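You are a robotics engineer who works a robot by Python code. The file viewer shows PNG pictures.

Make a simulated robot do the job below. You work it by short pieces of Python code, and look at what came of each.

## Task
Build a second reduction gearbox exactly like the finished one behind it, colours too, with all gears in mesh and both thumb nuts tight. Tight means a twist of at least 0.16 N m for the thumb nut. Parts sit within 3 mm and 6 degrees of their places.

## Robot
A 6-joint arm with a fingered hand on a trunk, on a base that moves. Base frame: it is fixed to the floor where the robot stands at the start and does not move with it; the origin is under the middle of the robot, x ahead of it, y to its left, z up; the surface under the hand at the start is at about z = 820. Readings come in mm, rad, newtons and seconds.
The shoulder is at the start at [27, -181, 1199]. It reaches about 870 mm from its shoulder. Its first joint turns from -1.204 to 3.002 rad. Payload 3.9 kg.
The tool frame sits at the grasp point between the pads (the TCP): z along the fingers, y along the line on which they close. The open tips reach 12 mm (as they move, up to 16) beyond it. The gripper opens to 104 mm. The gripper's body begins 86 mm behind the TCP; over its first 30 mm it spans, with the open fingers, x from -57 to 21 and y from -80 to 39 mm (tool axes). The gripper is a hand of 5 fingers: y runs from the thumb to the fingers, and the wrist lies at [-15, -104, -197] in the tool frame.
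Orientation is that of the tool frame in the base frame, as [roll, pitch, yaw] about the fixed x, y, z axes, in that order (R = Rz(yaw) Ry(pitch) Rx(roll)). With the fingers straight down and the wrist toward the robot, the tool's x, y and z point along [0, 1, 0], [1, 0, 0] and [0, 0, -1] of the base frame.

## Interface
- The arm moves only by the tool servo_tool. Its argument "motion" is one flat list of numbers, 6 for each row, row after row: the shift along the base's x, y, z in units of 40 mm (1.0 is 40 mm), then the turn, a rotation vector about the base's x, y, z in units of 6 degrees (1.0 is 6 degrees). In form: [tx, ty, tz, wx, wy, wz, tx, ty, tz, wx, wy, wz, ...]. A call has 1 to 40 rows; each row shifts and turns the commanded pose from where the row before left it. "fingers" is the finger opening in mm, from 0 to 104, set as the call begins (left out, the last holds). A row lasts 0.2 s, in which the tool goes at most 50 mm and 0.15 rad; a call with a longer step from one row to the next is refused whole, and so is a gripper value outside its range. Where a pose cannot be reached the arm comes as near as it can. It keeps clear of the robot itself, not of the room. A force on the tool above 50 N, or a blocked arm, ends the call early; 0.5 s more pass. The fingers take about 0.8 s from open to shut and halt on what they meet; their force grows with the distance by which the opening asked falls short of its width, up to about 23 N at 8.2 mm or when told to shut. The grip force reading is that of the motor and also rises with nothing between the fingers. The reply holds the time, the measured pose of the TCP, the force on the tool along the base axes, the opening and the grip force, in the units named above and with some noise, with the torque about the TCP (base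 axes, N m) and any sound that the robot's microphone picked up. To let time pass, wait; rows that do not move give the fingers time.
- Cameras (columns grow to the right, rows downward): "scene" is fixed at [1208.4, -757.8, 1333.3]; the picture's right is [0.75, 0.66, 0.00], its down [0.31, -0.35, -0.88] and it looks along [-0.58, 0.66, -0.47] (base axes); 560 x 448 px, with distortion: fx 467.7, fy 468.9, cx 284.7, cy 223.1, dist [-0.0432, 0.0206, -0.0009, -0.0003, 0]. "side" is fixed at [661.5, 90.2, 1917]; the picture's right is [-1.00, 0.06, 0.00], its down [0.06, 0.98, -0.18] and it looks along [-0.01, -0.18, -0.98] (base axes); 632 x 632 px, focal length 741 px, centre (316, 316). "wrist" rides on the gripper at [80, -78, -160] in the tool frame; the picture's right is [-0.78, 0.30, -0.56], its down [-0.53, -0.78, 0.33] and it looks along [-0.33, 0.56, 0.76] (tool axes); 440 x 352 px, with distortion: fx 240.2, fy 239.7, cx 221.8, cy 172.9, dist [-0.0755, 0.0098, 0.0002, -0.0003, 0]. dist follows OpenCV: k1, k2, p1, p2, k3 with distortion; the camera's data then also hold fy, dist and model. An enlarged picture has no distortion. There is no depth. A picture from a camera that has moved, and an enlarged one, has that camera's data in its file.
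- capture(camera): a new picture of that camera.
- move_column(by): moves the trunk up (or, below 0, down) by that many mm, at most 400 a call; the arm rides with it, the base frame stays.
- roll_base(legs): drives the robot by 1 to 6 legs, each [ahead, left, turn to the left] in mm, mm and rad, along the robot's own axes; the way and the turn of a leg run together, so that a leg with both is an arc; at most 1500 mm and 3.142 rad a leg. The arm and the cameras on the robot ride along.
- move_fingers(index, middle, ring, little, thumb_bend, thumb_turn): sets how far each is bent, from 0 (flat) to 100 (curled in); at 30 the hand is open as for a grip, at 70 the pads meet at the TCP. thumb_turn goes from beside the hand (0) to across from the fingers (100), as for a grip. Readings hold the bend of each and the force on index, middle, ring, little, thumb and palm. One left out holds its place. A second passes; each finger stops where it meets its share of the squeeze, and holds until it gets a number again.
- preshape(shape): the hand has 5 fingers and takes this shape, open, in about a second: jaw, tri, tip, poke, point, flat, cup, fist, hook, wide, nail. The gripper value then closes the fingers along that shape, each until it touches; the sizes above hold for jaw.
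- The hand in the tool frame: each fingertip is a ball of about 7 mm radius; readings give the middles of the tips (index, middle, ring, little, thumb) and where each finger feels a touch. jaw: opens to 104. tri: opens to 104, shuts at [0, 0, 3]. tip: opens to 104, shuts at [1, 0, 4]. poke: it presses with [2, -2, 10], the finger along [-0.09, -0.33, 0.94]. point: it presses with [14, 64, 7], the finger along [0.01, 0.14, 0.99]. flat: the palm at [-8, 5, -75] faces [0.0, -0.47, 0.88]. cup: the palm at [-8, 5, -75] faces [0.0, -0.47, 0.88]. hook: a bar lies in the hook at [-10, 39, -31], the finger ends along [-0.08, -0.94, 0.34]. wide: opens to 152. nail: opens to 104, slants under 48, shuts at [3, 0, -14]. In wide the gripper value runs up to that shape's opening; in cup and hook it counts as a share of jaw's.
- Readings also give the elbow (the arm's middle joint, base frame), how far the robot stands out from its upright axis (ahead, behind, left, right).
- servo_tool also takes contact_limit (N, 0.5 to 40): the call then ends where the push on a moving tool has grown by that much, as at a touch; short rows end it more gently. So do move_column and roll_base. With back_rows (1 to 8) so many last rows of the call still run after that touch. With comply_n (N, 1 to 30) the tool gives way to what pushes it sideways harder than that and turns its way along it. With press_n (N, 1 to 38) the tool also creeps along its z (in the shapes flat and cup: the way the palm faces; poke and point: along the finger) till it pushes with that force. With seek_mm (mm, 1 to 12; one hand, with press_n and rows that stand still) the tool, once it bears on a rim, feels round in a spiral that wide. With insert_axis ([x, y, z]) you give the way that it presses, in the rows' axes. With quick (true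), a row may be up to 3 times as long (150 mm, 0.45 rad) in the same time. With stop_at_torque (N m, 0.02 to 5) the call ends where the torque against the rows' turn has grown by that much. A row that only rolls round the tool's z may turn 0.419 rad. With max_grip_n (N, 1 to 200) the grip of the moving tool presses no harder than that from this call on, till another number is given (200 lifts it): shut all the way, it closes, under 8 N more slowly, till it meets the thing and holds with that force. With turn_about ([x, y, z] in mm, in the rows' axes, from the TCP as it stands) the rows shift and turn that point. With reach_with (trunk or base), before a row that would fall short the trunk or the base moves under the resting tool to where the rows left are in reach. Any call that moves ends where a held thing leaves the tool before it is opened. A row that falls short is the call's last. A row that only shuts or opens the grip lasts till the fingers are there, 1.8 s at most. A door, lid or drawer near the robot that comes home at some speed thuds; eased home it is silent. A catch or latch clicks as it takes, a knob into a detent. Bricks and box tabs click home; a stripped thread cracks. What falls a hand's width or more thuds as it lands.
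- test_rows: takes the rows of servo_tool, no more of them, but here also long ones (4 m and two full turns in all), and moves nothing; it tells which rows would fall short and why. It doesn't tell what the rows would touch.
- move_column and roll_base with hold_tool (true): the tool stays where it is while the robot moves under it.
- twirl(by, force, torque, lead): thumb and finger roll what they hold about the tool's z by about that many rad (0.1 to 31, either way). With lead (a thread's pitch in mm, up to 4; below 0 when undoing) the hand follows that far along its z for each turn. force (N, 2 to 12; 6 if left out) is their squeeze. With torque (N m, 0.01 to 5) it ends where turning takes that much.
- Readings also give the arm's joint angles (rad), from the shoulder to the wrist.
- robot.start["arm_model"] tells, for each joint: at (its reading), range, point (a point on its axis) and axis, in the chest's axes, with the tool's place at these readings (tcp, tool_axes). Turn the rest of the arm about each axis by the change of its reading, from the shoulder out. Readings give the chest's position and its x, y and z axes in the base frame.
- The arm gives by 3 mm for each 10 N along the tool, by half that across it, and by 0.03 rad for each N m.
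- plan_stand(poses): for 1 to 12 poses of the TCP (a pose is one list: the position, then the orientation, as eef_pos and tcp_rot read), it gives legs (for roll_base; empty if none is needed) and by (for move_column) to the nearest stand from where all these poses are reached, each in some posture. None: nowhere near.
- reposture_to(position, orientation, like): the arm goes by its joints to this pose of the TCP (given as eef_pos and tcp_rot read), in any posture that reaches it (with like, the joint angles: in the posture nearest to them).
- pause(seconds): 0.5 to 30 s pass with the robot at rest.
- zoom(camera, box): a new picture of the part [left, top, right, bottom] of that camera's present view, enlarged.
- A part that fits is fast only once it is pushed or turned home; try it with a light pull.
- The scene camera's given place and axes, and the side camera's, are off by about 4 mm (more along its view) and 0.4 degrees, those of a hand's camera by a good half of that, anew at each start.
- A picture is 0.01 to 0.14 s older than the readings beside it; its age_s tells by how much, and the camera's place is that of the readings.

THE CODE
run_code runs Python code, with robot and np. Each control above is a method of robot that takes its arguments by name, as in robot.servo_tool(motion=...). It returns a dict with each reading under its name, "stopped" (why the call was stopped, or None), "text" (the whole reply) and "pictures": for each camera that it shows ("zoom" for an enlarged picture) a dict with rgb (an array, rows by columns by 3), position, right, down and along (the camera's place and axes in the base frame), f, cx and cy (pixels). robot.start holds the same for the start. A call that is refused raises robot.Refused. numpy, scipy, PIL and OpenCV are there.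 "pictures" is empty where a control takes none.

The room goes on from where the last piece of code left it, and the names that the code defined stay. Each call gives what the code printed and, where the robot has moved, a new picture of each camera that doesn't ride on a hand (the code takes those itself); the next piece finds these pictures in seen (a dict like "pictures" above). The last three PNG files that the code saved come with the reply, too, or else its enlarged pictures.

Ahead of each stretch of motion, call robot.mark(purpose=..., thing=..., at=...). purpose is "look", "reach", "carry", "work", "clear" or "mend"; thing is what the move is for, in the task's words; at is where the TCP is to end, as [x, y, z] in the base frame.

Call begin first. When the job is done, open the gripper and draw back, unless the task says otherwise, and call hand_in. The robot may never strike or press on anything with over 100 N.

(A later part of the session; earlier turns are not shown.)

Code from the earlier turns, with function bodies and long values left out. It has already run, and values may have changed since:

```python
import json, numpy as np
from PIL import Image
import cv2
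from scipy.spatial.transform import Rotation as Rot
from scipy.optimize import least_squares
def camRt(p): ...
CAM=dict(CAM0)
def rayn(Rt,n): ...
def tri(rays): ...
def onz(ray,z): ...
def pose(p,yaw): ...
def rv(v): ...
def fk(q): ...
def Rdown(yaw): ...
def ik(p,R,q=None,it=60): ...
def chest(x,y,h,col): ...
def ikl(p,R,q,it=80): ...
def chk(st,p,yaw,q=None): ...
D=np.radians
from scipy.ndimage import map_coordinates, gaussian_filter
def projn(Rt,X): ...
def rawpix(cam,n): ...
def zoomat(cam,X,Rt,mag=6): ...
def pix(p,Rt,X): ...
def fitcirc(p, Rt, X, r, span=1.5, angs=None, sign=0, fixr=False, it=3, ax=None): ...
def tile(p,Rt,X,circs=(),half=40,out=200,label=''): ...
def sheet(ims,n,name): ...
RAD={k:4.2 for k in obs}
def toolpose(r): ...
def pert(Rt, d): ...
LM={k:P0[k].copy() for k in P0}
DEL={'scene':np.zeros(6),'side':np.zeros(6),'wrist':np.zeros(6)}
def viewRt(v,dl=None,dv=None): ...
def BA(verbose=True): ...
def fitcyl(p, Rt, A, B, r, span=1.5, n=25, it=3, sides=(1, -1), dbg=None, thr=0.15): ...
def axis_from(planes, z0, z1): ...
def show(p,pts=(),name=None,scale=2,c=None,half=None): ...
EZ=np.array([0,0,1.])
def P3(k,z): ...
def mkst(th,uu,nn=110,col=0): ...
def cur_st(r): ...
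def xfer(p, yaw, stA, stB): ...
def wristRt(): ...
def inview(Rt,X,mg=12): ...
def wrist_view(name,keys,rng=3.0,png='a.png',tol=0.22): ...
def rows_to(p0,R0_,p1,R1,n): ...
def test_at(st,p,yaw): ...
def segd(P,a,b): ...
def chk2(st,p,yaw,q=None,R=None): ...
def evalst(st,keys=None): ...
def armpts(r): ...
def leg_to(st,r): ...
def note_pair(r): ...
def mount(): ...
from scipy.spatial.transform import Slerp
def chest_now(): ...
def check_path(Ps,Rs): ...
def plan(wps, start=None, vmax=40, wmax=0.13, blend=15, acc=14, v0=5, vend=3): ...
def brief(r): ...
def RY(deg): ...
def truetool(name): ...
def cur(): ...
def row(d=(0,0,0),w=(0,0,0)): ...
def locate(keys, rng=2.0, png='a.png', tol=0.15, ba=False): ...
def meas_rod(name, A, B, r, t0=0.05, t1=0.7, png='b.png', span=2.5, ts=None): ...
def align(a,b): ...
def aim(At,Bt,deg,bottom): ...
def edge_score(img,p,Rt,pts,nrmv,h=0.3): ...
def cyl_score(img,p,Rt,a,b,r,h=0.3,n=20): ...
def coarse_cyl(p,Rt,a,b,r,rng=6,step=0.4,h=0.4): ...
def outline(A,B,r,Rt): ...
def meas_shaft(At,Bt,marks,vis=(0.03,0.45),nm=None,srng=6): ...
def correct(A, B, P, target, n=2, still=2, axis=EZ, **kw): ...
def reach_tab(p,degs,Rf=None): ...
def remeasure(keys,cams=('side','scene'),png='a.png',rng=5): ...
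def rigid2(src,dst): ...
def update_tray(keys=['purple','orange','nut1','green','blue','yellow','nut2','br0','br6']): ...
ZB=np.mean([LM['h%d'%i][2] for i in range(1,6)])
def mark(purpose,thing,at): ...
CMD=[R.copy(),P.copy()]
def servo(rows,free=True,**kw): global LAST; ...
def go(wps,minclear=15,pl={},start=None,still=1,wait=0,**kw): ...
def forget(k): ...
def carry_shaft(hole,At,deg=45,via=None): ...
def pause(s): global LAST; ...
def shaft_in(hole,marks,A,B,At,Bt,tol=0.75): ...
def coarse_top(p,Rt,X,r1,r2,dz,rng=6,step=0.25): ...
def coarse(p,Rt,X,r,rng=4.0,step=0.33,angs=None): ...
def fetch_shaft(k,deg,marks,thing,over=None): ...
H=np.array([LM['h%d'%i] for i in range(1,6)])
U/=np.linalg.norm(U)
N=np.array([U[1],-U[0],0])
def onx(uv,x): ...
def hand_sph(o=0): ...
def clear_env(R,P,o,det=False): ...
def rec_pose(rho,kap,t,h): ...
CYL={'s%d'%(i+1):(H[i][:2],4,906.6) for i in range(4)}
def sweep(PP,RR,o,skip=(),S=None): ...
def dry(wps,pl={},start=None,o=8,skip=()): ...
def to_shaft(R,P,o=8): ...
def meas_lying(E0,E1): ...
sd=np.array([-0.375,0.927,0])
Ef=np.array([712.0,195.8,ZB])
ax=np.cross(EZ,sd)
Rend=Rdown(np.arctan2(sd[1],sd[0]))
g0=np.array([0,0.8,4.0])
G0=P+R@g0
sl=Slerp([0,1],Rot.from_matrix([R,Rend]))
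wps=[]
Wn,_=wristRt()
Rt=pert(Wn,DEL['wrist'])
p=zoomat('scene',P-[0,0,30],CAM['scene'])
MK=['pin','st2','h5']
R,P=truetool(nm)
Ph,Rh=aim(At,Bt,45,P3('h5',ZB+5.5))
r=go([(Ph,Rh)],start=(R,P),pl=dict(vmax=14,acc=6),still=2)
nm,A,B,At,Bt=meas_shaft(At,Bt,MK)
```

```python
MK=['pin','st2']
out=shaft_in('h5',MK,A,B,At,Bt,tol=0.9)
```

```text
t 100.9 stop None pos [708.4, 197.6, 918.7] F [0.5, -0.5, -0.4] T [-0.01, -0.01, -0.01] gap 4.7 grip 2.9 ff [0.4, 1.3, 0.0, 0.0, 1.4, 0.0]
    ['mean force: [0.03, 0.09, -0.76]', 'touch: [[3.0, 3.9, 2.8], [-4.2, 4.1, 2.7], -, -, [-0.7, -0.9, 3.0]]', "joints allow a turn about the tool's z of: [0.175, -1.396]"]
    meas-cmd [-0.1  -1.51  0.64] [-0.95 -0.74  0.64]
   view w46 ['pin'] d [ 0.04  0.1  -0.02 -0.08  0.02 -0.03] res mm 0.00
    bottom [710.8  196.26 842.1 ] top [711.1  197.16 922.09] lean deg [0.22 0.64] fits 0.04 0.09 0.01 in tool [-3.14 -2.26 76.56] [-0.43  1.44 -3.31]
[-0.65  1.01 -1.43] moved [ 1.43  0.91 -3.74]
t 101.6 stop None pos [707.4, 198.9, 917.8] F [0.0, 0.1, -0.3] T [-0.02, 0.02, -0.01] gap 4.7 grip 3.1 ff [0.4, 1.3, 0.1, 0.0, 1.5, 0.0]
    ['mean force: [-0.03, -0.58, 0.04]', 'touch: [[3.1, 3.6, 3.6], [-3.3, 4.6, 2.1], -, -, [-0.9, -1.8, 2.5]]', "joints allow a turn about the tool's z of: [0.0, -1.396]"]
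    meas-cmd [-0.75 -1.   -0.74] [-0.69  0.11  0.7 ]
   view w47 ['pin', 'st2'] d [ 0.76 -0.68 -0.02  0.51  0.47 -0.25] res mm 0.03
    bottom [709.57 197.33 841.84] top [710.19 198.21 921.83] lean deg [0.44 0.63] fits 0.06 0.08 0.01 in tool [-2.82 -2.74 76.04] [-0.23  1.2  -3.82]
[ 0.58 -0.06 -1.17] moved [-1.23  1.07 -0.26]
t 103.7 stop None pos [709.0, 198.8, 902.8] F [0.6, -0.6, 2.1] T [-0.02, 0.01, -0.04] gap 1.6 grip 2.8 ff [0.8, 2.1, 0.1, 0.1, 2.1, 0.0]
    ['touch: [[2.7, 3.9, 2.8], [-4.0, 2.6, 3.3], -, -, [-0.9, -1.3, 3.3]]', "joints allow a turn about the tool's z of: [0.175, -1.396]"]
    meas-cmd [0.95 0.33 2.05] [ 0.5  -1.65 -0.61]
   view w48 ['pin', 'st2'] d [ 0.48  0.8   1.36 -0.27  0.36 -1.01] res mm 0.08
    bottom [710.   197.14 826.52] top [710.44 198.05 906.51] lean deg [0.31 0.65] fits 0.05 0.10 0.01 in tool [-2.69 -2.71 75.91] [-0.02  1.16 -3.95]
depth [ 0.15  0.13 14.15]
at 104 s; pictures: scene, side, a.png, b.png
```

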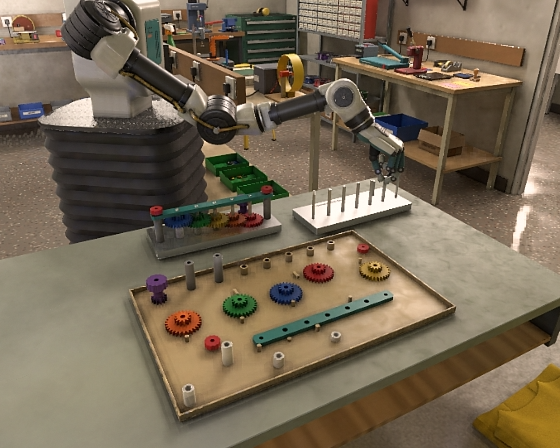

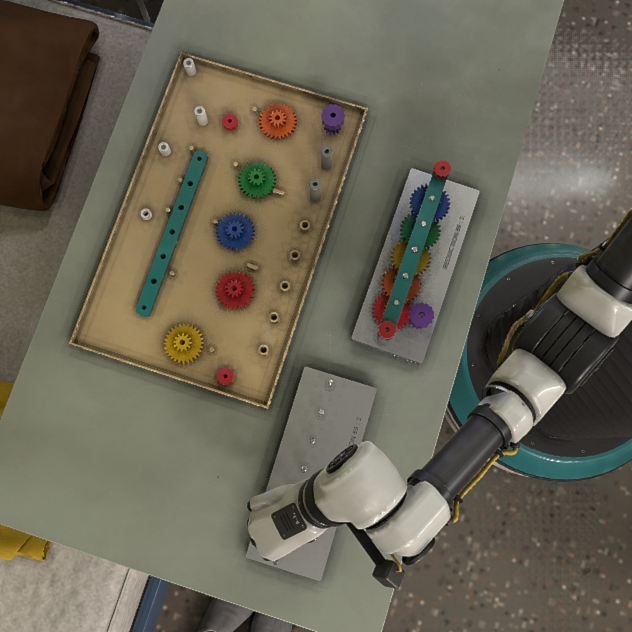

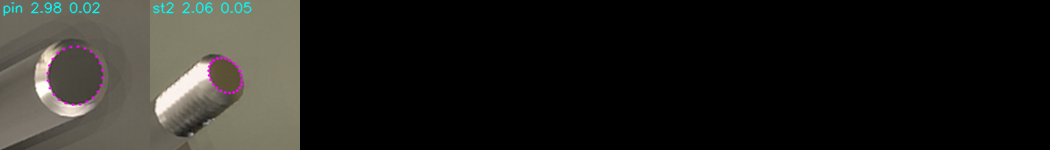

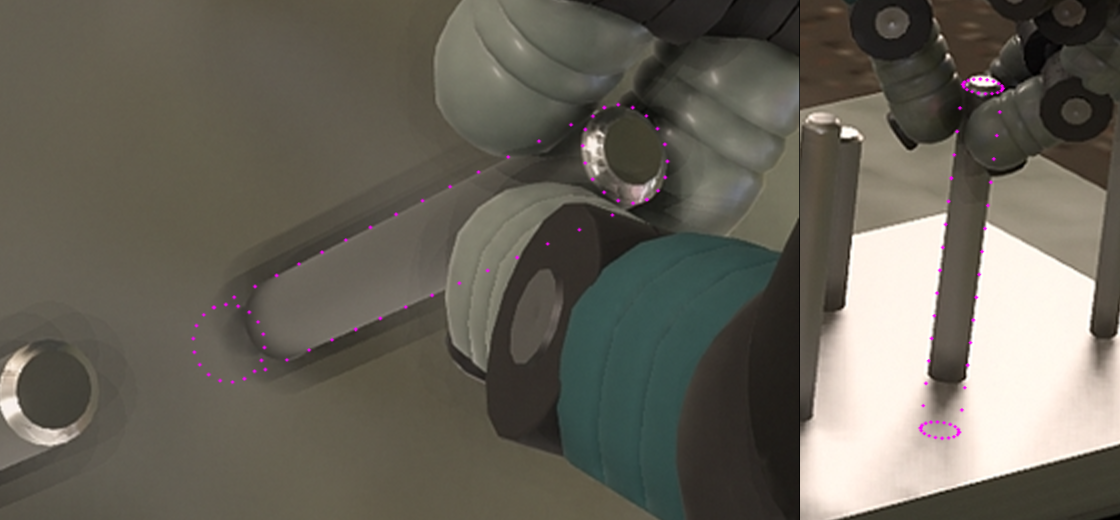

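```python
CYL['s5']=(H[4][:2],4,906.6)
def hand_sph(o=0):
    S=[(0,-9-o,3,8.2),(0,-13.5-o,7.5,4),(0,-16-.75*o,-20,10),(0,-34-.35*o,-50,13),
       (8.3,6+o,4.3,7.3),(8.3,8+o,10,3.5),(8.5,21+.8*o,-6,9.5),(10,36+.4*o,-31,11.5),
       (-8.5,6+o,4.3,7.3),(-8.5,8+o,10,3.5),(-8,21+.8*o,-6,10),(-9,36+.4*o,-31,12),
       (-29,19,-34,11),(-45,11,-44,10.5),(-48,20,-82,12),(-42,-40,-110,22),(0,-55,-95,25),
       (-25,-7,-58,7.5),(-36,-8,-64,7),(-41,-6,-51,8),(-27,-3,-42,9),(12,33+.2*o,-55,11),(-9,33+.2*o,-55,11),(0,-25-.55*o,-35,10),(-8,12,-88,14),(0,-42,-72,20)]
    return np.array(S,float)
for k,dg in(('sp4',(-30,-15,0,15)),('sp3',(-30,-15,0)),('sp2',(-15,0,15)),('sp1',(-15,0,15,25))):
    cur0=cur();print(k,reach_tab(P3(k,max(LM[k][2],837)),dg))
for i,z in((0,876),(1,867),(2,858),(3,853),(4,859)):
    print(i+1,[(dg,sweep([np.r_[H[i][:2],z]-RY(dg)@[0,1.2,0]],[RY(dg)],10,skip=['s%d'%(i+1)])[:3]) for dg in(30,35,40,45)],reach_tab(np.r_[H[i][:2],z],(35,40)))
```

```text
sp4 ['-30: m0.65(j4) c57', '-15: m0.79(j4) c78', '0: m0.94(j4) c105', '15: m1.08(j4) c131']
sp3 ['-30: m0.74(j2) c90', '-15: m0.85(j2) c106', '0: m0.88(j2) c126']
sp2 ['-15: m0.69(j2) c66', '0: m0.79(j2) c64', '15: m0.80(j2) c74']
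sp1 ['-15: m0.03(j2) c102 E2', '0: m0.46(j2) c82', '15: m0.54(j2) c84', '25: m0.51(j2) c95']
1 [(30, (8.4, 'st1', 20)), (35, (10.3, 'st1', 20)), (40, (8.9, 's2', 7)), (45, (5.5, 's2', 7))] ['35: m0.21(j1) c85', '40: m0.24(j1) c80']
2 [(30, (5.2, 's1', 20)), (35, (7.2, 's1', 20)), (40, (8.8, 's3', 6)), (45, (5.5, 's3', 7))] ['35: m0.17(j1) c92', '40: m0.19(j1) c87']
3 [(30, (2.7, 's2', 19)), (35, (6.2, 's2', 19)), (40, (6.6, 's4', 21)), (45, (3.7, 's4', 21))] ['35: m0.15(j1) c102', '40: m0.16(j1) c97']
4 [(30, (2.4, 's3', 19)), (35, (5.9, 's3', 19)), (40, (5.4, 's5', 21)), (45, (2.3, 's5', 21))] ['35: m0.13(j1) c116', '40: m0.14(j1) c111']
5 [(30, (3.0, 's4', 19)), (35, (6.4, 's4', 19)), (40, (7.3, 'st2', 21)), (45, (4.2, 'st2', 21))] ['35: m0.11(j1) c131', '40: m0.12(j1) c127']
at 104 s; pictures: none, as the robot has not moved
```

```python
LINKS=[(0,2),(2,3),(3,25),(4,6),(6,7),(7,21),(8,10),(10,11),(11,22),(12,20),(13,19),(20,17),(19,18),(13,14)]
def occl_spheres(R,P,o):
    S=hand_sph(o);L=[S]+[S[a]*(1-f)+S[b]*f for a,b in LINKS for f in(.25,.5,.75)];S=np.vstack(L);return np.c_[P+S[:,:3]@R.T,S[:,3]]
def visible(X,o,S,mg=0.8):
    d=X-o;L=np.linalg.norm(d,axis=1);d=d/L[:,None];t=np.minimum((S[None,:,:3]-o)@d[:,:,None],L[:,None,None]-2)[...,0]
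    return (np.linalg.norm(o+t[...,None]*d[:,None]-S[None,:,:3],axis=2)>S[:,3]+mg).all(1)
def part_pts(v,X0,ax0,model,o):
    T=X0+v[:3];ax=rv([v[3],v[4],0])@ax0;e1=np.cross(ax,T-o);e1/=np.linalg.norm(e1);e2=np.cross(ax,e1)  # e2 points to the camera
    P_,N_=[],[]
    for m in model:
        if m[0] in('full','near','far'):
            a=np.radians({'full':np.arange(0,360,8),'near':np.arange(12,170,5),'far':np.arange(192,350,5)}[m[0]])[:,None];d=np.cos(a)*e1+np.sin(a)*e2
            P_.append(T-m[2]*ax+m[1]*d);N_.append(d)
        else:
            t=np.linspace(m[2],m[3],max(6,int((m[3]-m[2])/1.2)))[:,None]
            for s in(1,-1): P_.append(T-t*ax+s*m[1]*e1);N_.append(np.tile(s*e1,(len(t),1)))
    return np.vstack(P_),np.vstack(N_),T,ax
def fit_part(nm,X0,ax0,model,o_open,sig=(2,2,0.7,0.05,0.05),span=2.0,png='b.png',cams=('wrist','scene'),smodel=None,size=25,extra=None):
    R,P=truetool(nm);S=occl_spheres(R,P,o_open);sig=np.array(sig,float);Vw={}
    for c in cams:
        Rt=viewRt(nm) if c=='wrist' else CAM[c];dm=max(m[-1] for m in model)/2
        p=zoomat(c,X0-dm*ax0,Rt,mag=6 if size<32 or c!='wrist' else 4);Vw[c]=(Rt,p,gaussian_filter(p['rgb'].astype(float),(0.7,0.7,0)),model if c=='wrist' or smodel is None else smodel)
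    def search(v,sp):
        out={}
        for c,(Rt,p,img,md) in Vw.items():
            X,Nn,T,ax=part_pts(v,X0,ax0,md,Rt[1]);vis=visible(X,Rt[1],S)
            u=pix(p,Rt,X);tg_=np.cross(Nn,ax);
            dn=pix(p,Rt,X+0.1*Nn)-u;sc=p['f']/np.linalg.norm(X0-Rt[1])
            isc=np.concatenate([np.full(len(part_pts(v,X0,ax0,[m],Rt[1])[0]),m[0]!='sil') for m in md])
            tt=pix(p,Rt,X+0.1*np.where(isc[:,None],tg_,ax))-u;n2=np.c_[tt[:,1],-tt[:,0]];n2/=np.linalg.norm(n2,axis=1)[:,None]
            rr=np.linspace(-sp,sp,41)*sc;Q=u[:,None]+rr[None,:,None]*n2[:,None]
            prof=np.stack([map_coordinates(img[...,k],[Q[...,1].ravel(),Q[...,0].ravel()],order=1,mode='nearest') for k in range(3)],-1).reshape(len(u),41,3)
            G=np.linalg.norm(np.gradient(prof,axis=1),axis=2)/(rr[1]-rr[0]);j=(G*np.exp(-0.5*(rr/(sp*sc*0.9))**2)).argmax(1);g=G[np.arange(len(u)),j]
            vis&=(j>0)&(j<40);out[c]=(u+rr[j][:,None]*n2,n2,np.sqrt(np.clip(g/6,0.02,1))*vis,sc)
        return out
    def score(v):
        s=0
        for c,(Rt,p,img,md) in Vw.items():
            X,Nn,T,ax=part_pts(v,X0,ax0,md,Rt[1]);s+=(np.minimum(edge_score(img,p,Rt,X,Nn,0.4),9)*VIS[c]).sum()
        return s-8*((v/sig)**2).sum()
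    VIS={c:visible(part_pts(np.zeros(5),X0,ax0,Vw[c][3],Vw[c][0][1])[0],Vw[c][0][1],S) for c in Vw}
    rs=np.random.RandomState(0);C=rs.randn(500,5)*sig*0.7;C[0]=0
    for it in range(4):
        sc_=np.array([score(v) for v in C]);b=C[np.argsort(-sc_)[:8]];C=np.r_[b,np.repeat(b,25,0)+rs.randn(200,5)*sig*0.25*0.6**it]
    v=b[0]
    for sp in(0.9,0.7,0.55,0.5):
        E=search(v,sp)
        def f(v):
            r_=[]
            for c,(Rt,p,img,md) in Vw.items():
                X=part_pts(v,X0,ax0,md,Rt[1])[0];q,n2,w,sc=E[c];r_.append(w*((pix(p,Rt,X)-q)*n2).sum(1)/sc/0.15)
            return np.r_[np.concatenate(r_),v/sig]
        s=least_squares(f,v,loss='soft_l1',f_scale=1.0);v=s.x
    ims=[]
    for c,(Rt,p,img,md) in Vw.items():
        X,_,T,ax=part_pts(v,X0,ax0,md,Rt[1]);sc=E[c][3];h=size*sc
        ims.append(cv2.resize(show(p,list(pix(p,Rt,X[E[c][2]>0]))+(list(pix(p,Rt,extra)) if extra is not None else []),c=pix(p,Rt,X0-dm*ax0)[0],half=(h,h),scale=275/h),(550,550)))
    if png: Image.fromarray(np.hstack(ims)).save(png)
    sd_=np.sqrt(np.diag(np.linalg.inv(s.jac.T@s.jac)))
    print('    top',T,'lean deg',np.degrees(ax[:2]),'in tool',R.T@(T-P),'sd',sd_[:3],np.degrees(sd_[3:]))
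    return T,ax
def spacer_model(L,ro=7.9): return [('full',4.2,0.7),('far',ro,0.5),('sil',ro,1,L-1),('near',ro,L-0.5)]
def fetch(k,deg,ztcp,opening,marks,thing,yoff=1.2,lift=44,hover=0,over=None,zc=None):
    Rg=RY(deg);G=P3(k,ztcp)-Rg@np.array([0.0,yoff,0]);mark('reach',thing,G);R,P=CMD
    zt=zc or max(P[2]+lift,932)
    wps=[(np.r_[P[:2],zt],R)]+(over or [])+[(np.r_[G[:2],max(G[2]+45,min(zt,905))],Rg),(G+[0,0,hover],Rg)]
    dry(wps,dict(blend=16),o=(opening-2)/2,skip=[k])
    return wps,G,Rg
wps,G,Rg=fetch('sp4',0,859.5,30,[],'tallest spacer',over=[(P3('h4',940)+90*N,RY(35))])
```

```text
22 (0.11, 20, 0.1) hand (7.0, 'st2', 6, 0) every row is in reach
at 104 s; pictures: scene, side
```

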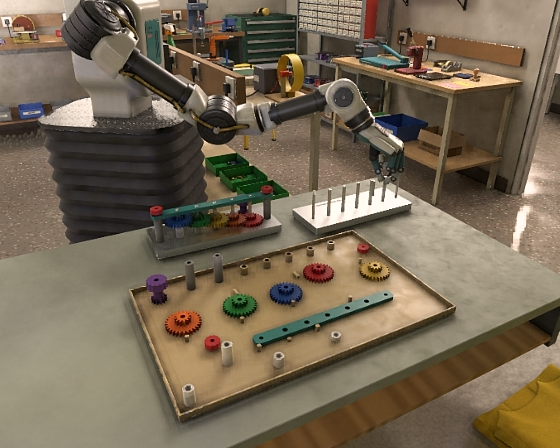

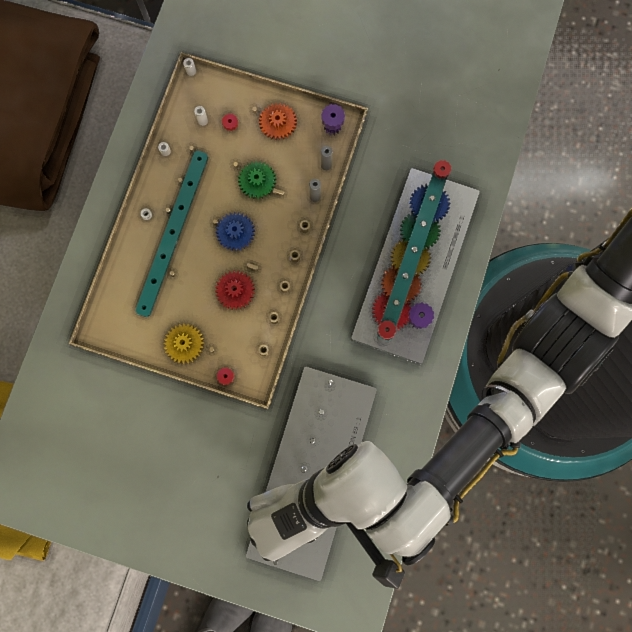

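```python
wps,G,Rg=fetch('sp4',0,859.5,30,[],'tallest spacer',over=[(P3('h3',958)+100*N,RY(32)),(np.array([790,-250,960.]),RY(12))])
r=go(wps,pl=dict(blend=22,vmax=44),wait=1,still=2,fingers=30);print(r['fingertips'])
TM=['nut1','nut2','yellow','red','blue','green','orange','purple']+['br%d'%i for i in range(7)]
nm=locate(TM);forget(0);R,P=truetool(nm)
T,ax=fit_part(nm,P3('sp4',860.8),EZ,spacer_model(36),14,sig=(1,1,0.5,0.01,0.01));print(T-LM['sp4'])
```

```text
22 (0.11, 27, 0.1) hand (7.0, 'st2', 6, 0) every row is in reach
t 109.7 stop None pos [806.9, -419.3, 861.0] F [0.0, 0.0, 0.2] T [0.0, -0.01, -0.04] gap 31.4 grip 0.0 ff [0.1, 0.0, 0.0, 0.0, 0.1, 0.0]
    ['mean force: [-0.49, -0.09, -0.07]', "joints allow a turn about the tool's z of: [1.222, -1.222]"]
    meas-cmd [0.81 1.87 0.76] [ 3.29  0.83 -0.61]
   rows 24 margin 0.11 clear 26 off [0.81 1.87 0.76] [ 3.29  0.83 -0.61]
[[9.0, 21.7, 4.4], [-8.2, 21.5, 3.9], [-24.6, -7.6, -54.8], [-35.7, -8.4, -61.4], [0.6, -22.7, 3.3]]
   view w49 ['nut1', 'br0', 'br1', 'br2'] d [ 0.56  1.19 -0.3  -0.22  0.09 -0.47] res mm 0.09
    top [ 807.39 -421.72  860.49] lean deg [-0.06  0.03] in tool [-0.85  2.01 -0.83] sd [0.03 0.04 0.04] [0.09 0.09]
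[0.09 0.02 0.54]
at 110 s; pictures: scene, side, a.png, b.png
```

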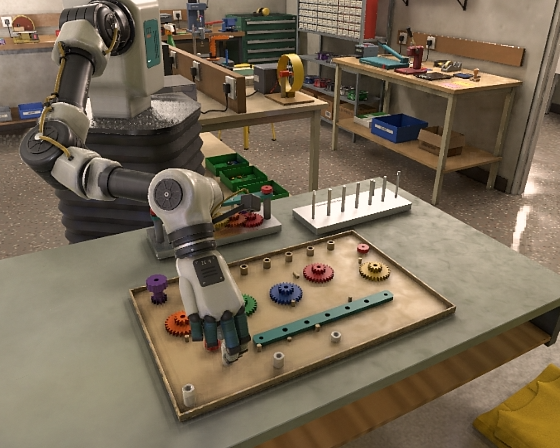

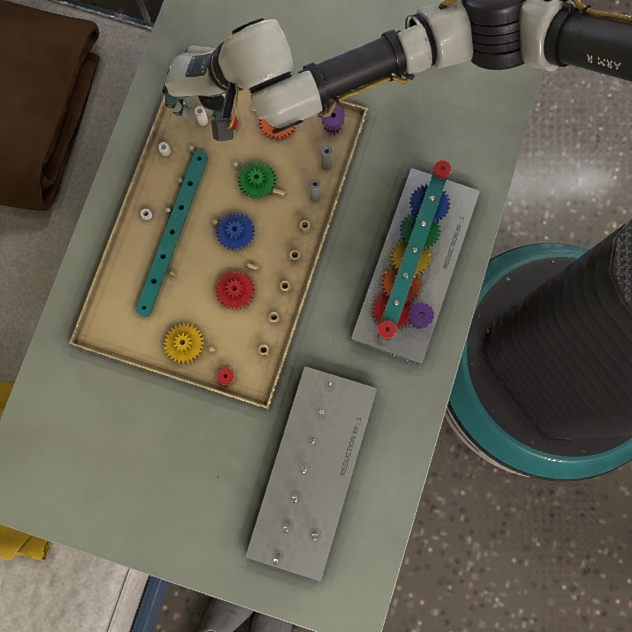

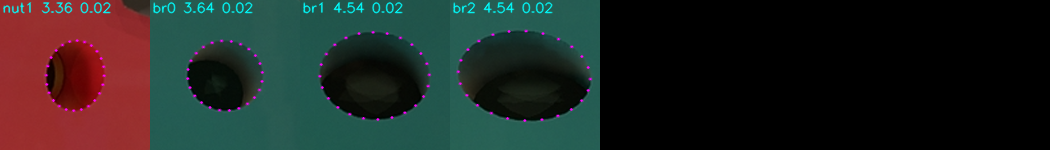

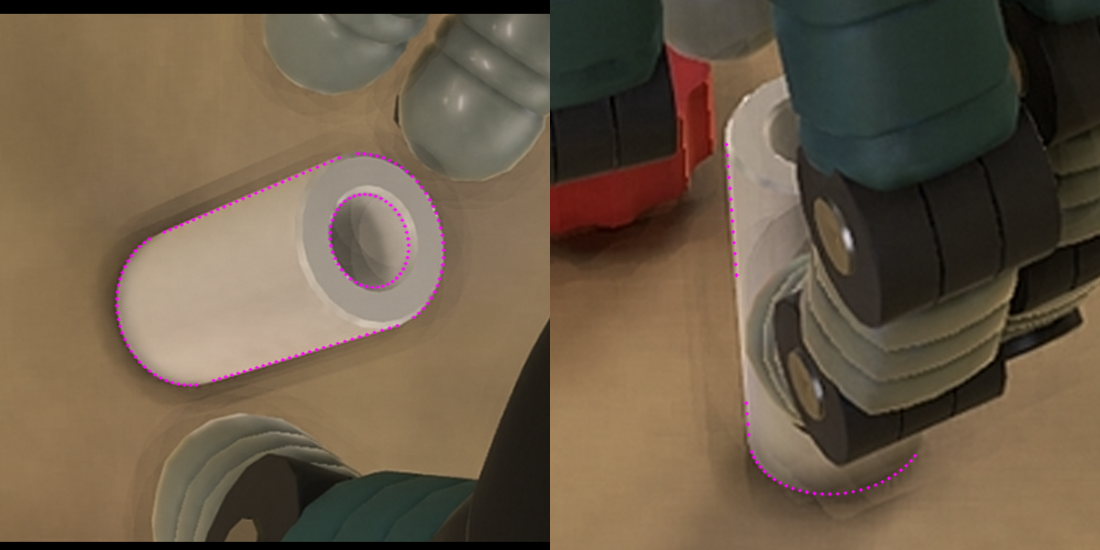

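```python
def close_on(T,want,force,dead=0.9):
    R,P=truetool(nm);d=R.T@(T-P)-np.array(want);d=np.where(np.abs(d)<dead,0,d*0.8)
    r=servo(row(R@d)+row()*2,fingers=0,max_grip_n=force);print(r['fingertips']);return r
r=close_on(T,[0.2,1.3,-2],5)
nm=locate(TM);forget(0);R,P=truetool(nm)
T,ax=fit_part(nm,T,EZ,spacer_model(36),5.5,sig=(1.5,1.5,0.5,0.04,0.04));Tt,axt=R.T@(T-P),R.T@ax
```

```text
t 110.7 stop None pos [806.4, -421.0, 858.5] F [1.4, 0.3, 0.4] T [0.02, -0.03, 0.01] gap 7.7 grip 3.3 ff [0.8, 1.3, 0.1, 0.0, 1.6, 0.0]
    ['mean force: [0.28, 0.0, 0.24]', 'touch: [[6.1, 7.3, 3.9], [-3.9, 5.9, 6.1], -, -, [2.8, -8.4, 3.4]]', "joints allow a turn about the tool's z of: [1.222, -1.222]"]
    meas-cmd [-0.43  0.32 -0.22] [2.77 1.1  0.79]
[[8.6, 12.0, 3.8], [-7.5, 8.9, 4.9], [-24.6, -7.6, -54.8], [-35.7, -8.4, -61.4], [1.0, -14.6, 3.4]]
   view w50 ['nut1', 'green', 'br0', 'br1', 'br2'] d [-0.17  0.03  0.23  0.36 -0.37  0.48] res mm 0.08
    top [ 805.16 -419.79  860.32] lean deg [-1.73  2.07] in tool [ 1.69 -0.49 -2.06] sd [0.04 0.06 0.05] [0.15 0.14]
at 111 s; pictures: scene, side, a.png, b.png
```

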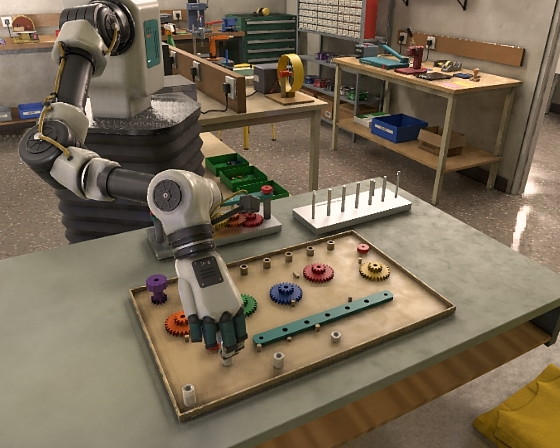

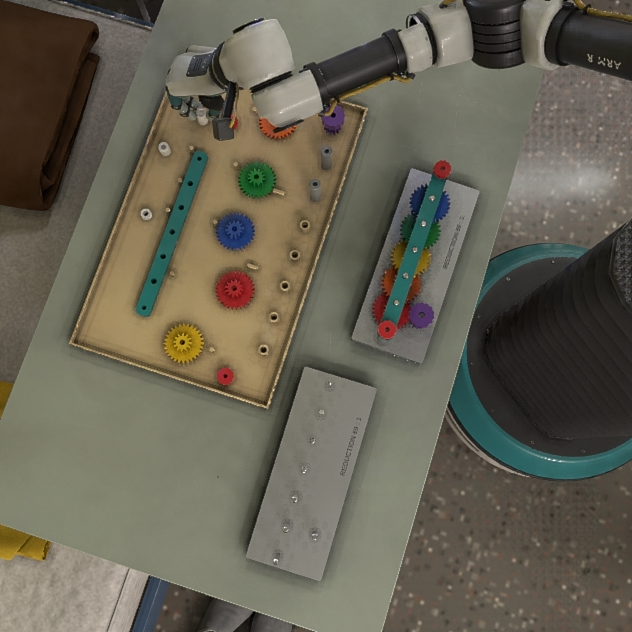

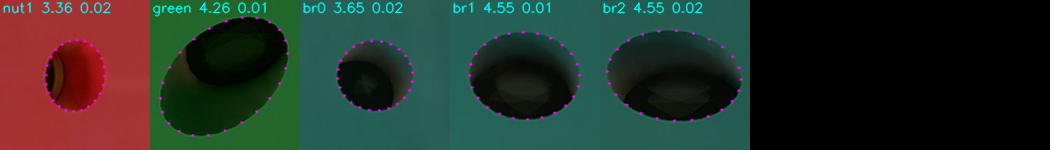

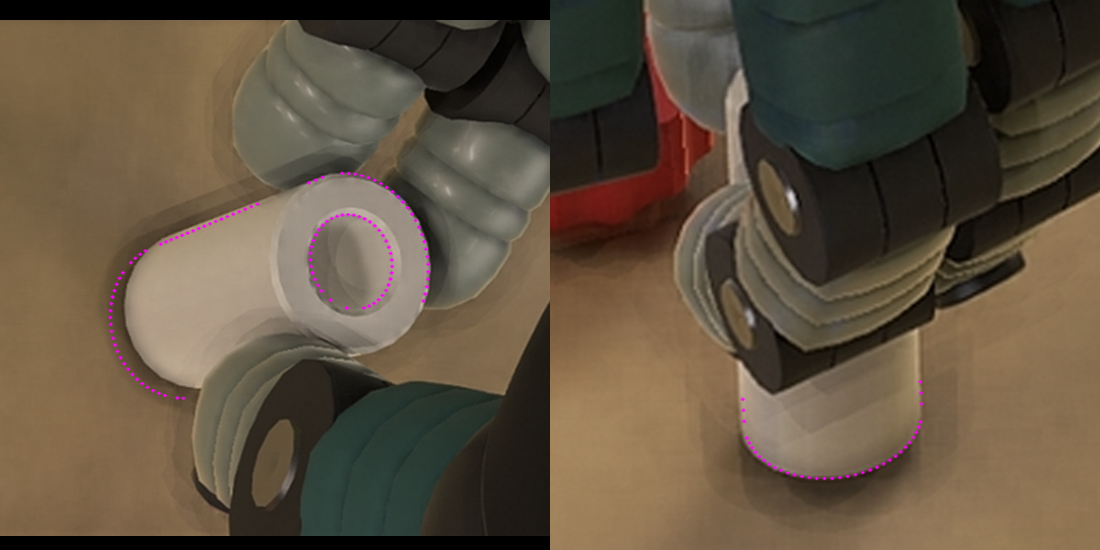

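```python
_es=edge_score
def edge_score(img,p,Rt,pts,nrmv,h=0.3,lin=False):
    s=_es(img,p,Rt,pts,nrmv,h);return s**2/8 if LIN[0] else s
LIN=[False]
_fp=fit_part
def fit_part(*a,**k):
    LIN[0]=True
    try: return _fp(*a,**k)
    finally: LIN[0]=False
T,ax=fit_part(nm,T,EZ,spacer_model(36),5.5,sig=(1.5,1.5,0.7,0.1,0.1),png='c.png');Tt,axt=R.T@(T-P),R.T@ax
def shaft_tops(ids,png=None,cams=('side','scene')):
    out={};ims=[]
    for i in ids:
        X0=np.r_[H[i-1][:2],906.6];ry=[]
        for cam in cams:
            p=zoomat(cam,X0,CAM[cam]);Xc=coarse(p,CAM[cam],X0,2.8,2.5);X,r_,e=fitcirc(p,CAM[cam],Xc,2.8,span=0.45,fixr=True);ry.append(rayn(CAM[cam],projn(CAM[cam],X)[0]))
            ims.append(tile(p,CAM[cam],X,[(X,2.8)],half=24,out=120,label='s%d %.2f'%(i,e)))
        X=onz(ry[0],906.6);out[i]=X;print('shaft',i,'top off',(X-X0)[:2],'z tri',tri(ry)[0][2].round(1) if len(ry)>1 else '')
        LM['s%d'%i]=X;RAD['s%d'%i]=2.8;CYL['s%d'%i]=(X[:2],4,906.6)
    if png: sheet(ims,10,png)
    return out
shaft_tops([1,2,3,4,5],'a.png')
def carry(i_top,L,Tt,axt,deg,thing,gap=7,over=None,lift=45,zc=None,endz=None,minclear=15):
    Ph,Rh=aim(Tt-L*axt,Tt,deg,np.array(i_top)+[0,0,gap]);R,P=CMD
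    mark('carry',thing,np.r_[Ph[:2],endz or Ph[2]])
    wps=[(P+[0,0,lift],R)]+(over or [])+[(Ph+[0,0,16]+14*N,Rh),(Ph,Rh)]
    dry(wps,dict(blend=20,vmax=42),o=6,skip=[])
    r=go(wps,pl=dict(blend=20,vmax=42),still=2,minclear=minclear);print(r['fingertips']);return r
r=carry(LM['s1'],36,Tt,(axt+[0,0,-1])/2,38,'tallest spacer onto the first shaft',over=[(np.array([775,-250,965.]),RY(15))],lift=60,endz=876)
BM=['s1','s2','s3','s4','s5','pin','st1','st2']
nm=locate(BM);R,P=truetool(nm)
T,ax=fit_part(nm,P+R@Tt,R@axt,spacer_model(36),5.5,sig=(1.5,1.5,0.7,0.08,0.08),extra=outline(LM['s1']-[0,0,30],LM['s1']-[0,0,1.2],4,viewRt(nm)));Tt,axt=R.T@(T-P),R.T@ax;print(LM['s1']-(T-36*ax))
```

```text
top [ 804.71 -419.06  861.2 ] lean deg [-4.27  5.13] in tool [ 2.21 -1.17 -2.94] sd [0.04 0.04 0.03] [0.09 0.1 ]
shaft 1 top off [0.22 0.01] z tri 906.6
shaft 2 top off [ 0.11 -0.19] z tri 906.5
shaft 3 top off [ 0.06 -0.04] z tri 906.6
shaft 4 top off [ 0.17 -0.11] z tri 906.5
shaft 5 top off [-0.05  0.05] z tri 906.5
18 (0.24, 20, 0.1) hand (-1.9, 'sp4', 4, 0) every row is in reach
t 114.8 stop None pos [655.5, 44.3, 946.3] F [-0.4, -0.3, 0.3] T [0.0, -0.01, -0.01] gap 9.0 grip 3.8 ff [1.6, 2.0, 0.0, 0.0, 2.9, 0.0]
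    ['mean force: [0.31, 0.17, -0.26]', 'touch: [[5.3, 7.9, 3.8], [-4.6, 5.2, 4.1], -, -, [1.5, -7.6, 1.5]]', "joints allow a turn about the tool's z of: [0.349, -1.571]"]
    meas-cmd [ 0.41 -0.06 -0.07] [-0.62 -3.61  2.48]
   rows 20 margin 0.24 clear 20 off [ 0.41 -0.06 -0.07] [-0.62 -3.61  2.48]
[[8.6, 12.0, 3.8], [-8.0, 9.9, 4.3], [-24.4, -5.9, -60.8], [-37.0, -6.7, -66.2], [0.1, -12.6, 2.8]]
   view w51 ['s2', 's3', 's4', 's5', 'pin', 'st2'] d [ 0.98  0.1   0.56 -0.59  1.84 -0.35] res mm 0.18
    top [654.65  45.72 949.54] lean deg [0.27 0.27] in tool [ 2.33 -0.42 -2.76] sd [0.03 0.03 0.02] [0.08 0.08]
[-1.41  0.77 -6.94]
at 115 s; pictures: scene, side, c.png, a.png, b.png
```

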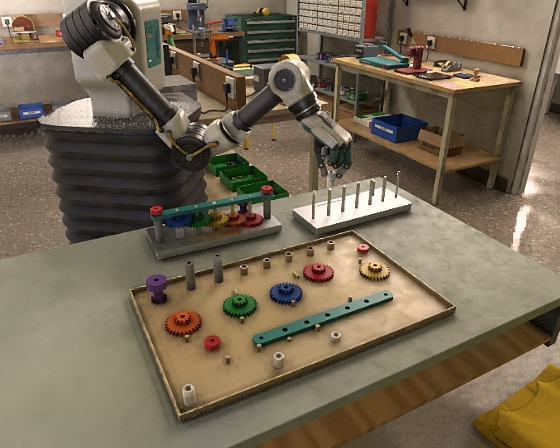

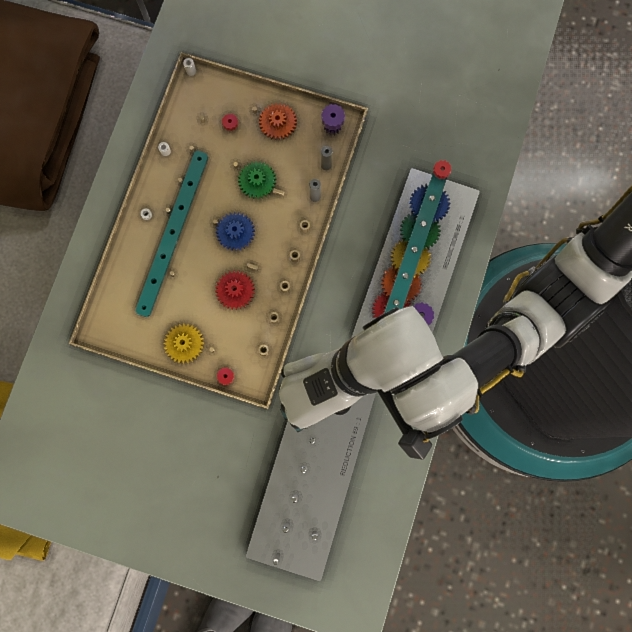

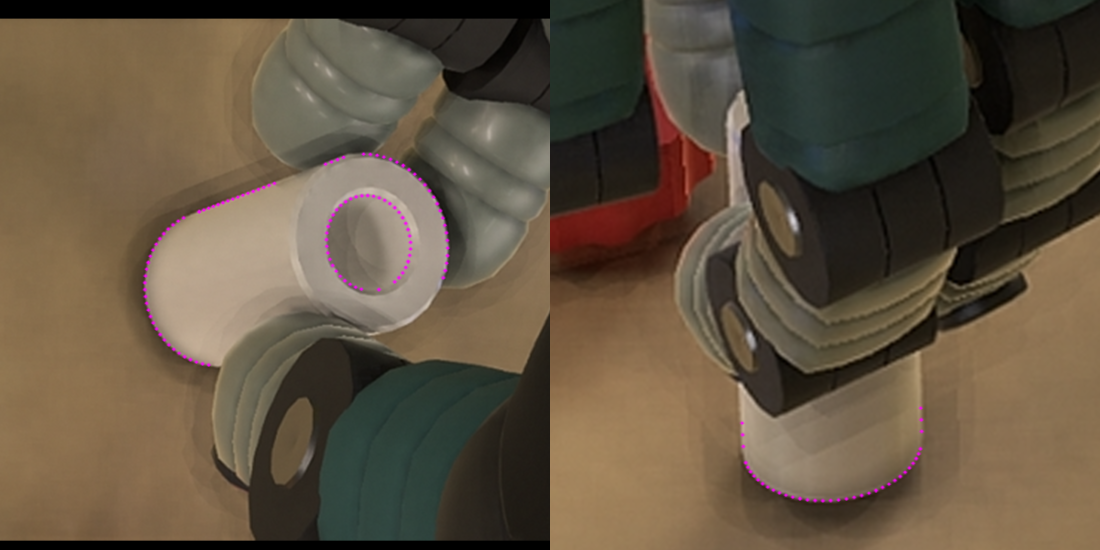

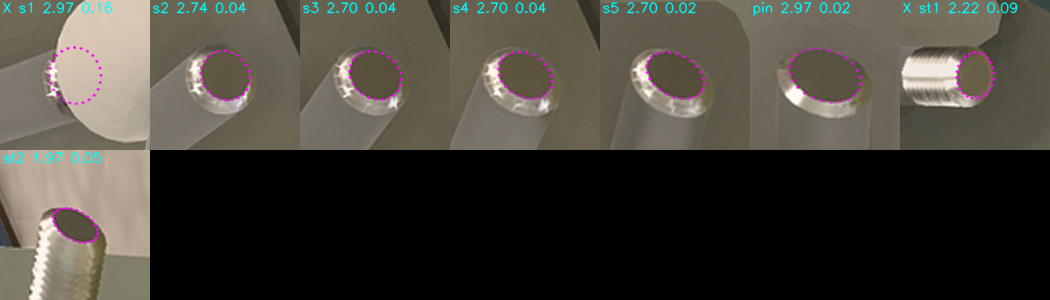

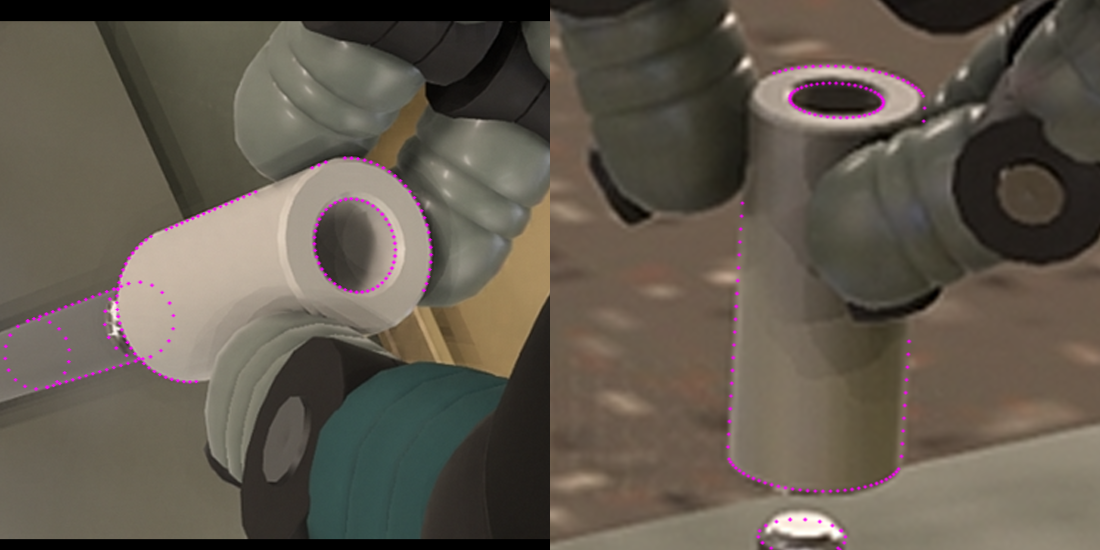

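```python
del CYL['sp4']
def line_up(tgt,L,model,o_open,T,ax,tol=0.9,leantol=1.5,gap=2.2,marks=None,sig=(1,1,0.6,0.04,0.04),nmax=3,**kw):
    global nm
    for i in range(nmax+1):
        R,P=truetool(nm);A=T-L*ax;e=tgt-A;lean=np.degrees(np.hypot(*ax[:2]));print('   off',e,'lean %.1f'%lean)
        if np.hypot(*e[:2])<tol and lean<leantol*1.3: return T,ax,True
        if i==nmax: return T,ax,False
        Tt,axt=R.T@(T-P),R.T@ax
        goal=A+e*[0.9,0.9,0];goal[2]=tgt[2]+gap
        if lean>leantol: correct(A,T,P,goal,n=2,still=2)
        else: servo(row(goal-A)+row()*2)
        nm=locate(marks or BM);R,P=truetool(nm)
        T,ax=fit_part(nm,P+R@Tt,R@axt,model,o_open,sig=sig,**kw)
def lower(dz,first=7,step=5,limit=3.0,side=(0,0),tail=4,**kw):
    rows=row([0,0,-first/2])*2;rest=dz-first-tail;n=int(np.ceil(rest/step))
    if n>0: rows+=row([side[0]/n,side[1]/n,-rest/n])*n
    rows+=row([0,0,-tail/2])*2+row()
    return servo(rows,contact_limit=limit,**kw)
T,ax,ok=line_up(LM['s1'],36,spacer_model(36),5.5,T,ax)
if ok:
    R,P=truetool(nm);Tt,axt=R.T@(T-P),R.T@ax
    r=lower((T-36*ax)[2]-ZB-0.3)
    nm=locate(BM);R,P=truetool(nm)
    T,ax=fit_part(nm,P+R@Tt,R@axt,spacer_model(36)[1:],5.5,sig=(1,1,1,0.04,0.04));print(T-H[0])
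```

```text
off [-1.41  0.77 -6.94] lean 0.4
t 115.5 stop None pos [654.0, 43.7, 942.2] F [-0.1, 0.5, 0.2] T [-0.04, 0.0, -0.01] gap 9.0 grip 3.6 ff [1.7, 2.0, 0.0, 0.1, 2.9, 0.0]
    ['mean force: [0.02, 0.03, -0.22]', 'touch: [[4.8, 8.1, 3.4], [-3.8, 4.8, 3.9], -, -, [0.2, -7.6, 2.0]]', "joints allow a turn about the tool's z of: [0.349, -1.571]"]
    meas-cmd [ 1.06 -1.35  0.54] [ 0.5  -3.3   1.58]
   view w52 ['s2', 's3', 's4', 's5', 'pin', 'st2'] d [-0.54 -0.1   0.26 -0.81  0.07 -1.58] res mm 0.15
    top [653.78  46.55 945.18] lean deg [0.16 0.28] in tool [ 2.54 -0.63 -3.21] sd [0.03 0.03 0.02] [0.08 0.08]
   off [-0.62 -0.06 -2.58] lean 0.3
t 119.1 stop None pos [654.1, 45.9, 872.4] F [-0.3, 0.0, 1.5] T [-0.02, 0.03, 0.01] gap 8.9 grip 3.2 ff [2.1, 2.2, 0.0, 0.1, 3.6, 0.0]
    ['touch: [[4.7, 8.3, 3.3], [-3.6, 5.0, 5.6], -, -, [1.5, -7.1, 2.3]]', "joints allow a turn about the tool's z of: [0.175, -1.92]"]
    meas-cmd [ 0.68  0.36 -0.5 ] [-0.26 -2.6   0.79]
   view w53 ['s1', 's2', 's3', 's4', 'pin'] d [-0.55 -0.27 -0.22 -0.79  1.44  0.4 ] res mm 2.02
    top [653.91  47.13 876.78] lean deg [1.05 0.92] in tool [ 2.31 -0.13 -2.7 ] sd [0.06 0.06 0.03] [0.14 0.14]
[ 1.06  0.83 36.07]
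at 119 s; pictures: scene, side, a.png, b.png
```

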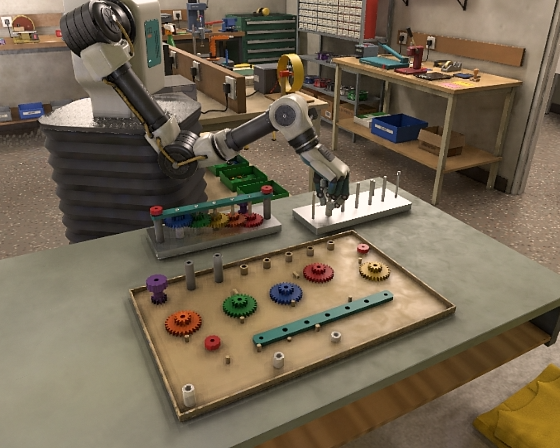

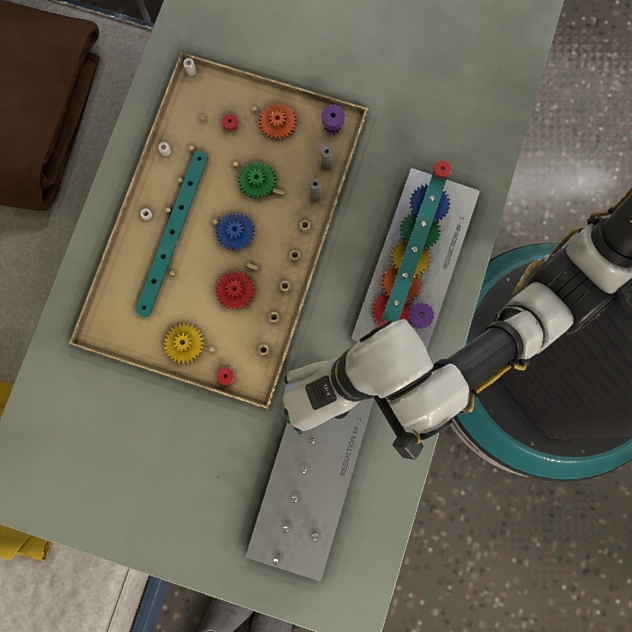

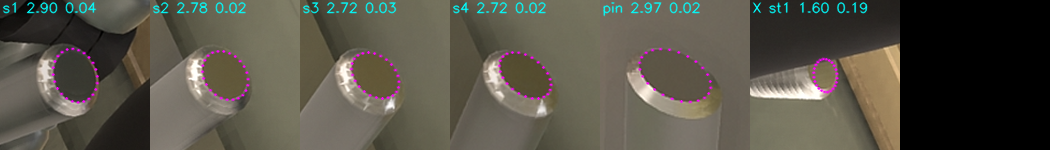

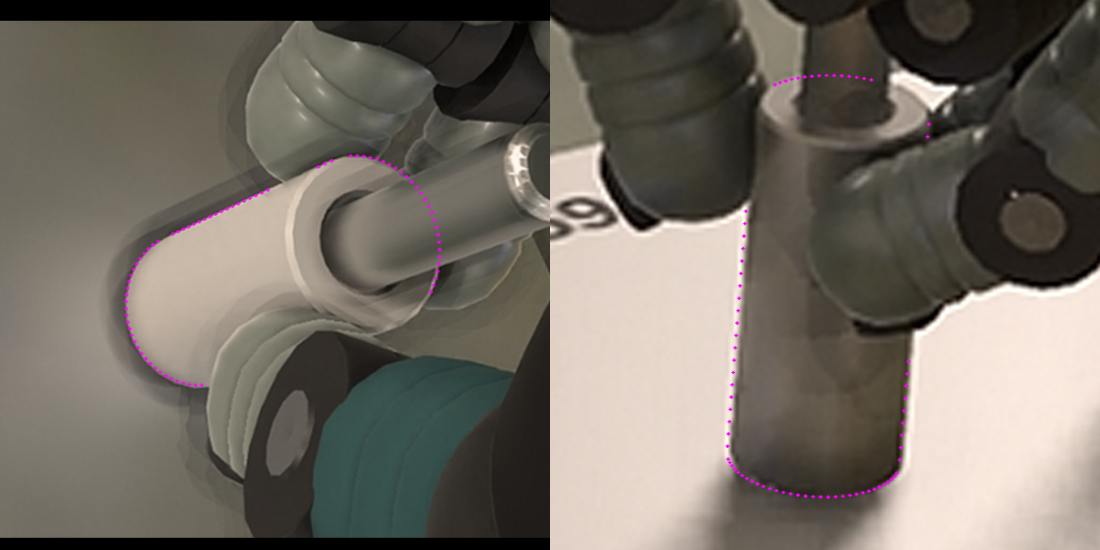

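```python
def fetch(k,deg,ztcp,opening,thing,want=(0.8,0.2),hover=0,over=None,zc=934,zabove=None):
    Rg=RY(deg);G=P3(k,ztcp)-Rg@np.array([want[0],want[1],0]);mark('reach',thing,G);R,P=CMD
    wps=[(np.r_[P[:2],zc+6],R)]+(over or [])+[(np.r_[G[:2],zabove or G[2]+50],Rg),(G+[0,0,hover],Rg)]
    dry(wps,dict(blend=20,vmax=44),o=(opening-2)/2,skip=[k])
    return wps,G,Rg
wps,G,Rg=fetch('sp3',-10,850.8,28,'27 mm spacer',over=[(P3('h1',960)+90*N-20*U,RY(32)),(np.array([790,-270,962.]),RY(8))])
r=go(wps,pl=dict(blend=20,vmax=44),wait=1,still=2,fingers=28);print(r['fingertips'])
nm=locate(TM);forget(0);R,P=truetool(nm)
T,ax=fit_part(nm,P3('sp3',851.6),EZ,spacer_model(27),13,sig=(1,1,0.5,0.01,0.01));print(T-LM['sp3'])
```

```text
21 (0.25, 22, 0.2) hand (9.1, 's1', 4, 0) every row is in reach
t 125.4 stop None pos [823.1, -507.9, 850.2] F [-0.2, -0.4, 0.1] T [0.04, 0.02, 0.01] gap 30.2 grip 0.0 ff [0.1, 0.0, 0.0, 0.0, 0.1, 0.0]
    ['mean force: [0.11, 0.2, 0.2]', "joints allow a turn about the tool's z of: [0.698, -0.698]"]
    meas-cmd [ 0.82  0.38 -0.63] [5.26 1.24 4.51]
   rows 24 margin 0.25 clear 22 off [ 0.82  0.38 -0.63] [5.26 1.24 4.51]
[[8.4, 21.7, 3.8], [-8.8, 21.2, 4.4], [-25.1, -7.1, -56.4], [-35.9, -7.7, -62.2], [-0.4, -21.9, 3.1]]
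   view w54 ['nut1'] d [ 0.42  0.77 -0.17 -0.38  0.14 -0.34] res mm 0.01
    top [ 822.59 -506.5   852.4 ] lean deg [-0.07  0.21] in tool [ 0.91  0.53 -2.15] sd [0.06 0.23 0.33] [0.19 0.12]
[-0.    0.58  1.45]
at 125 s; pictures: scene, side, a.png, b.png
```

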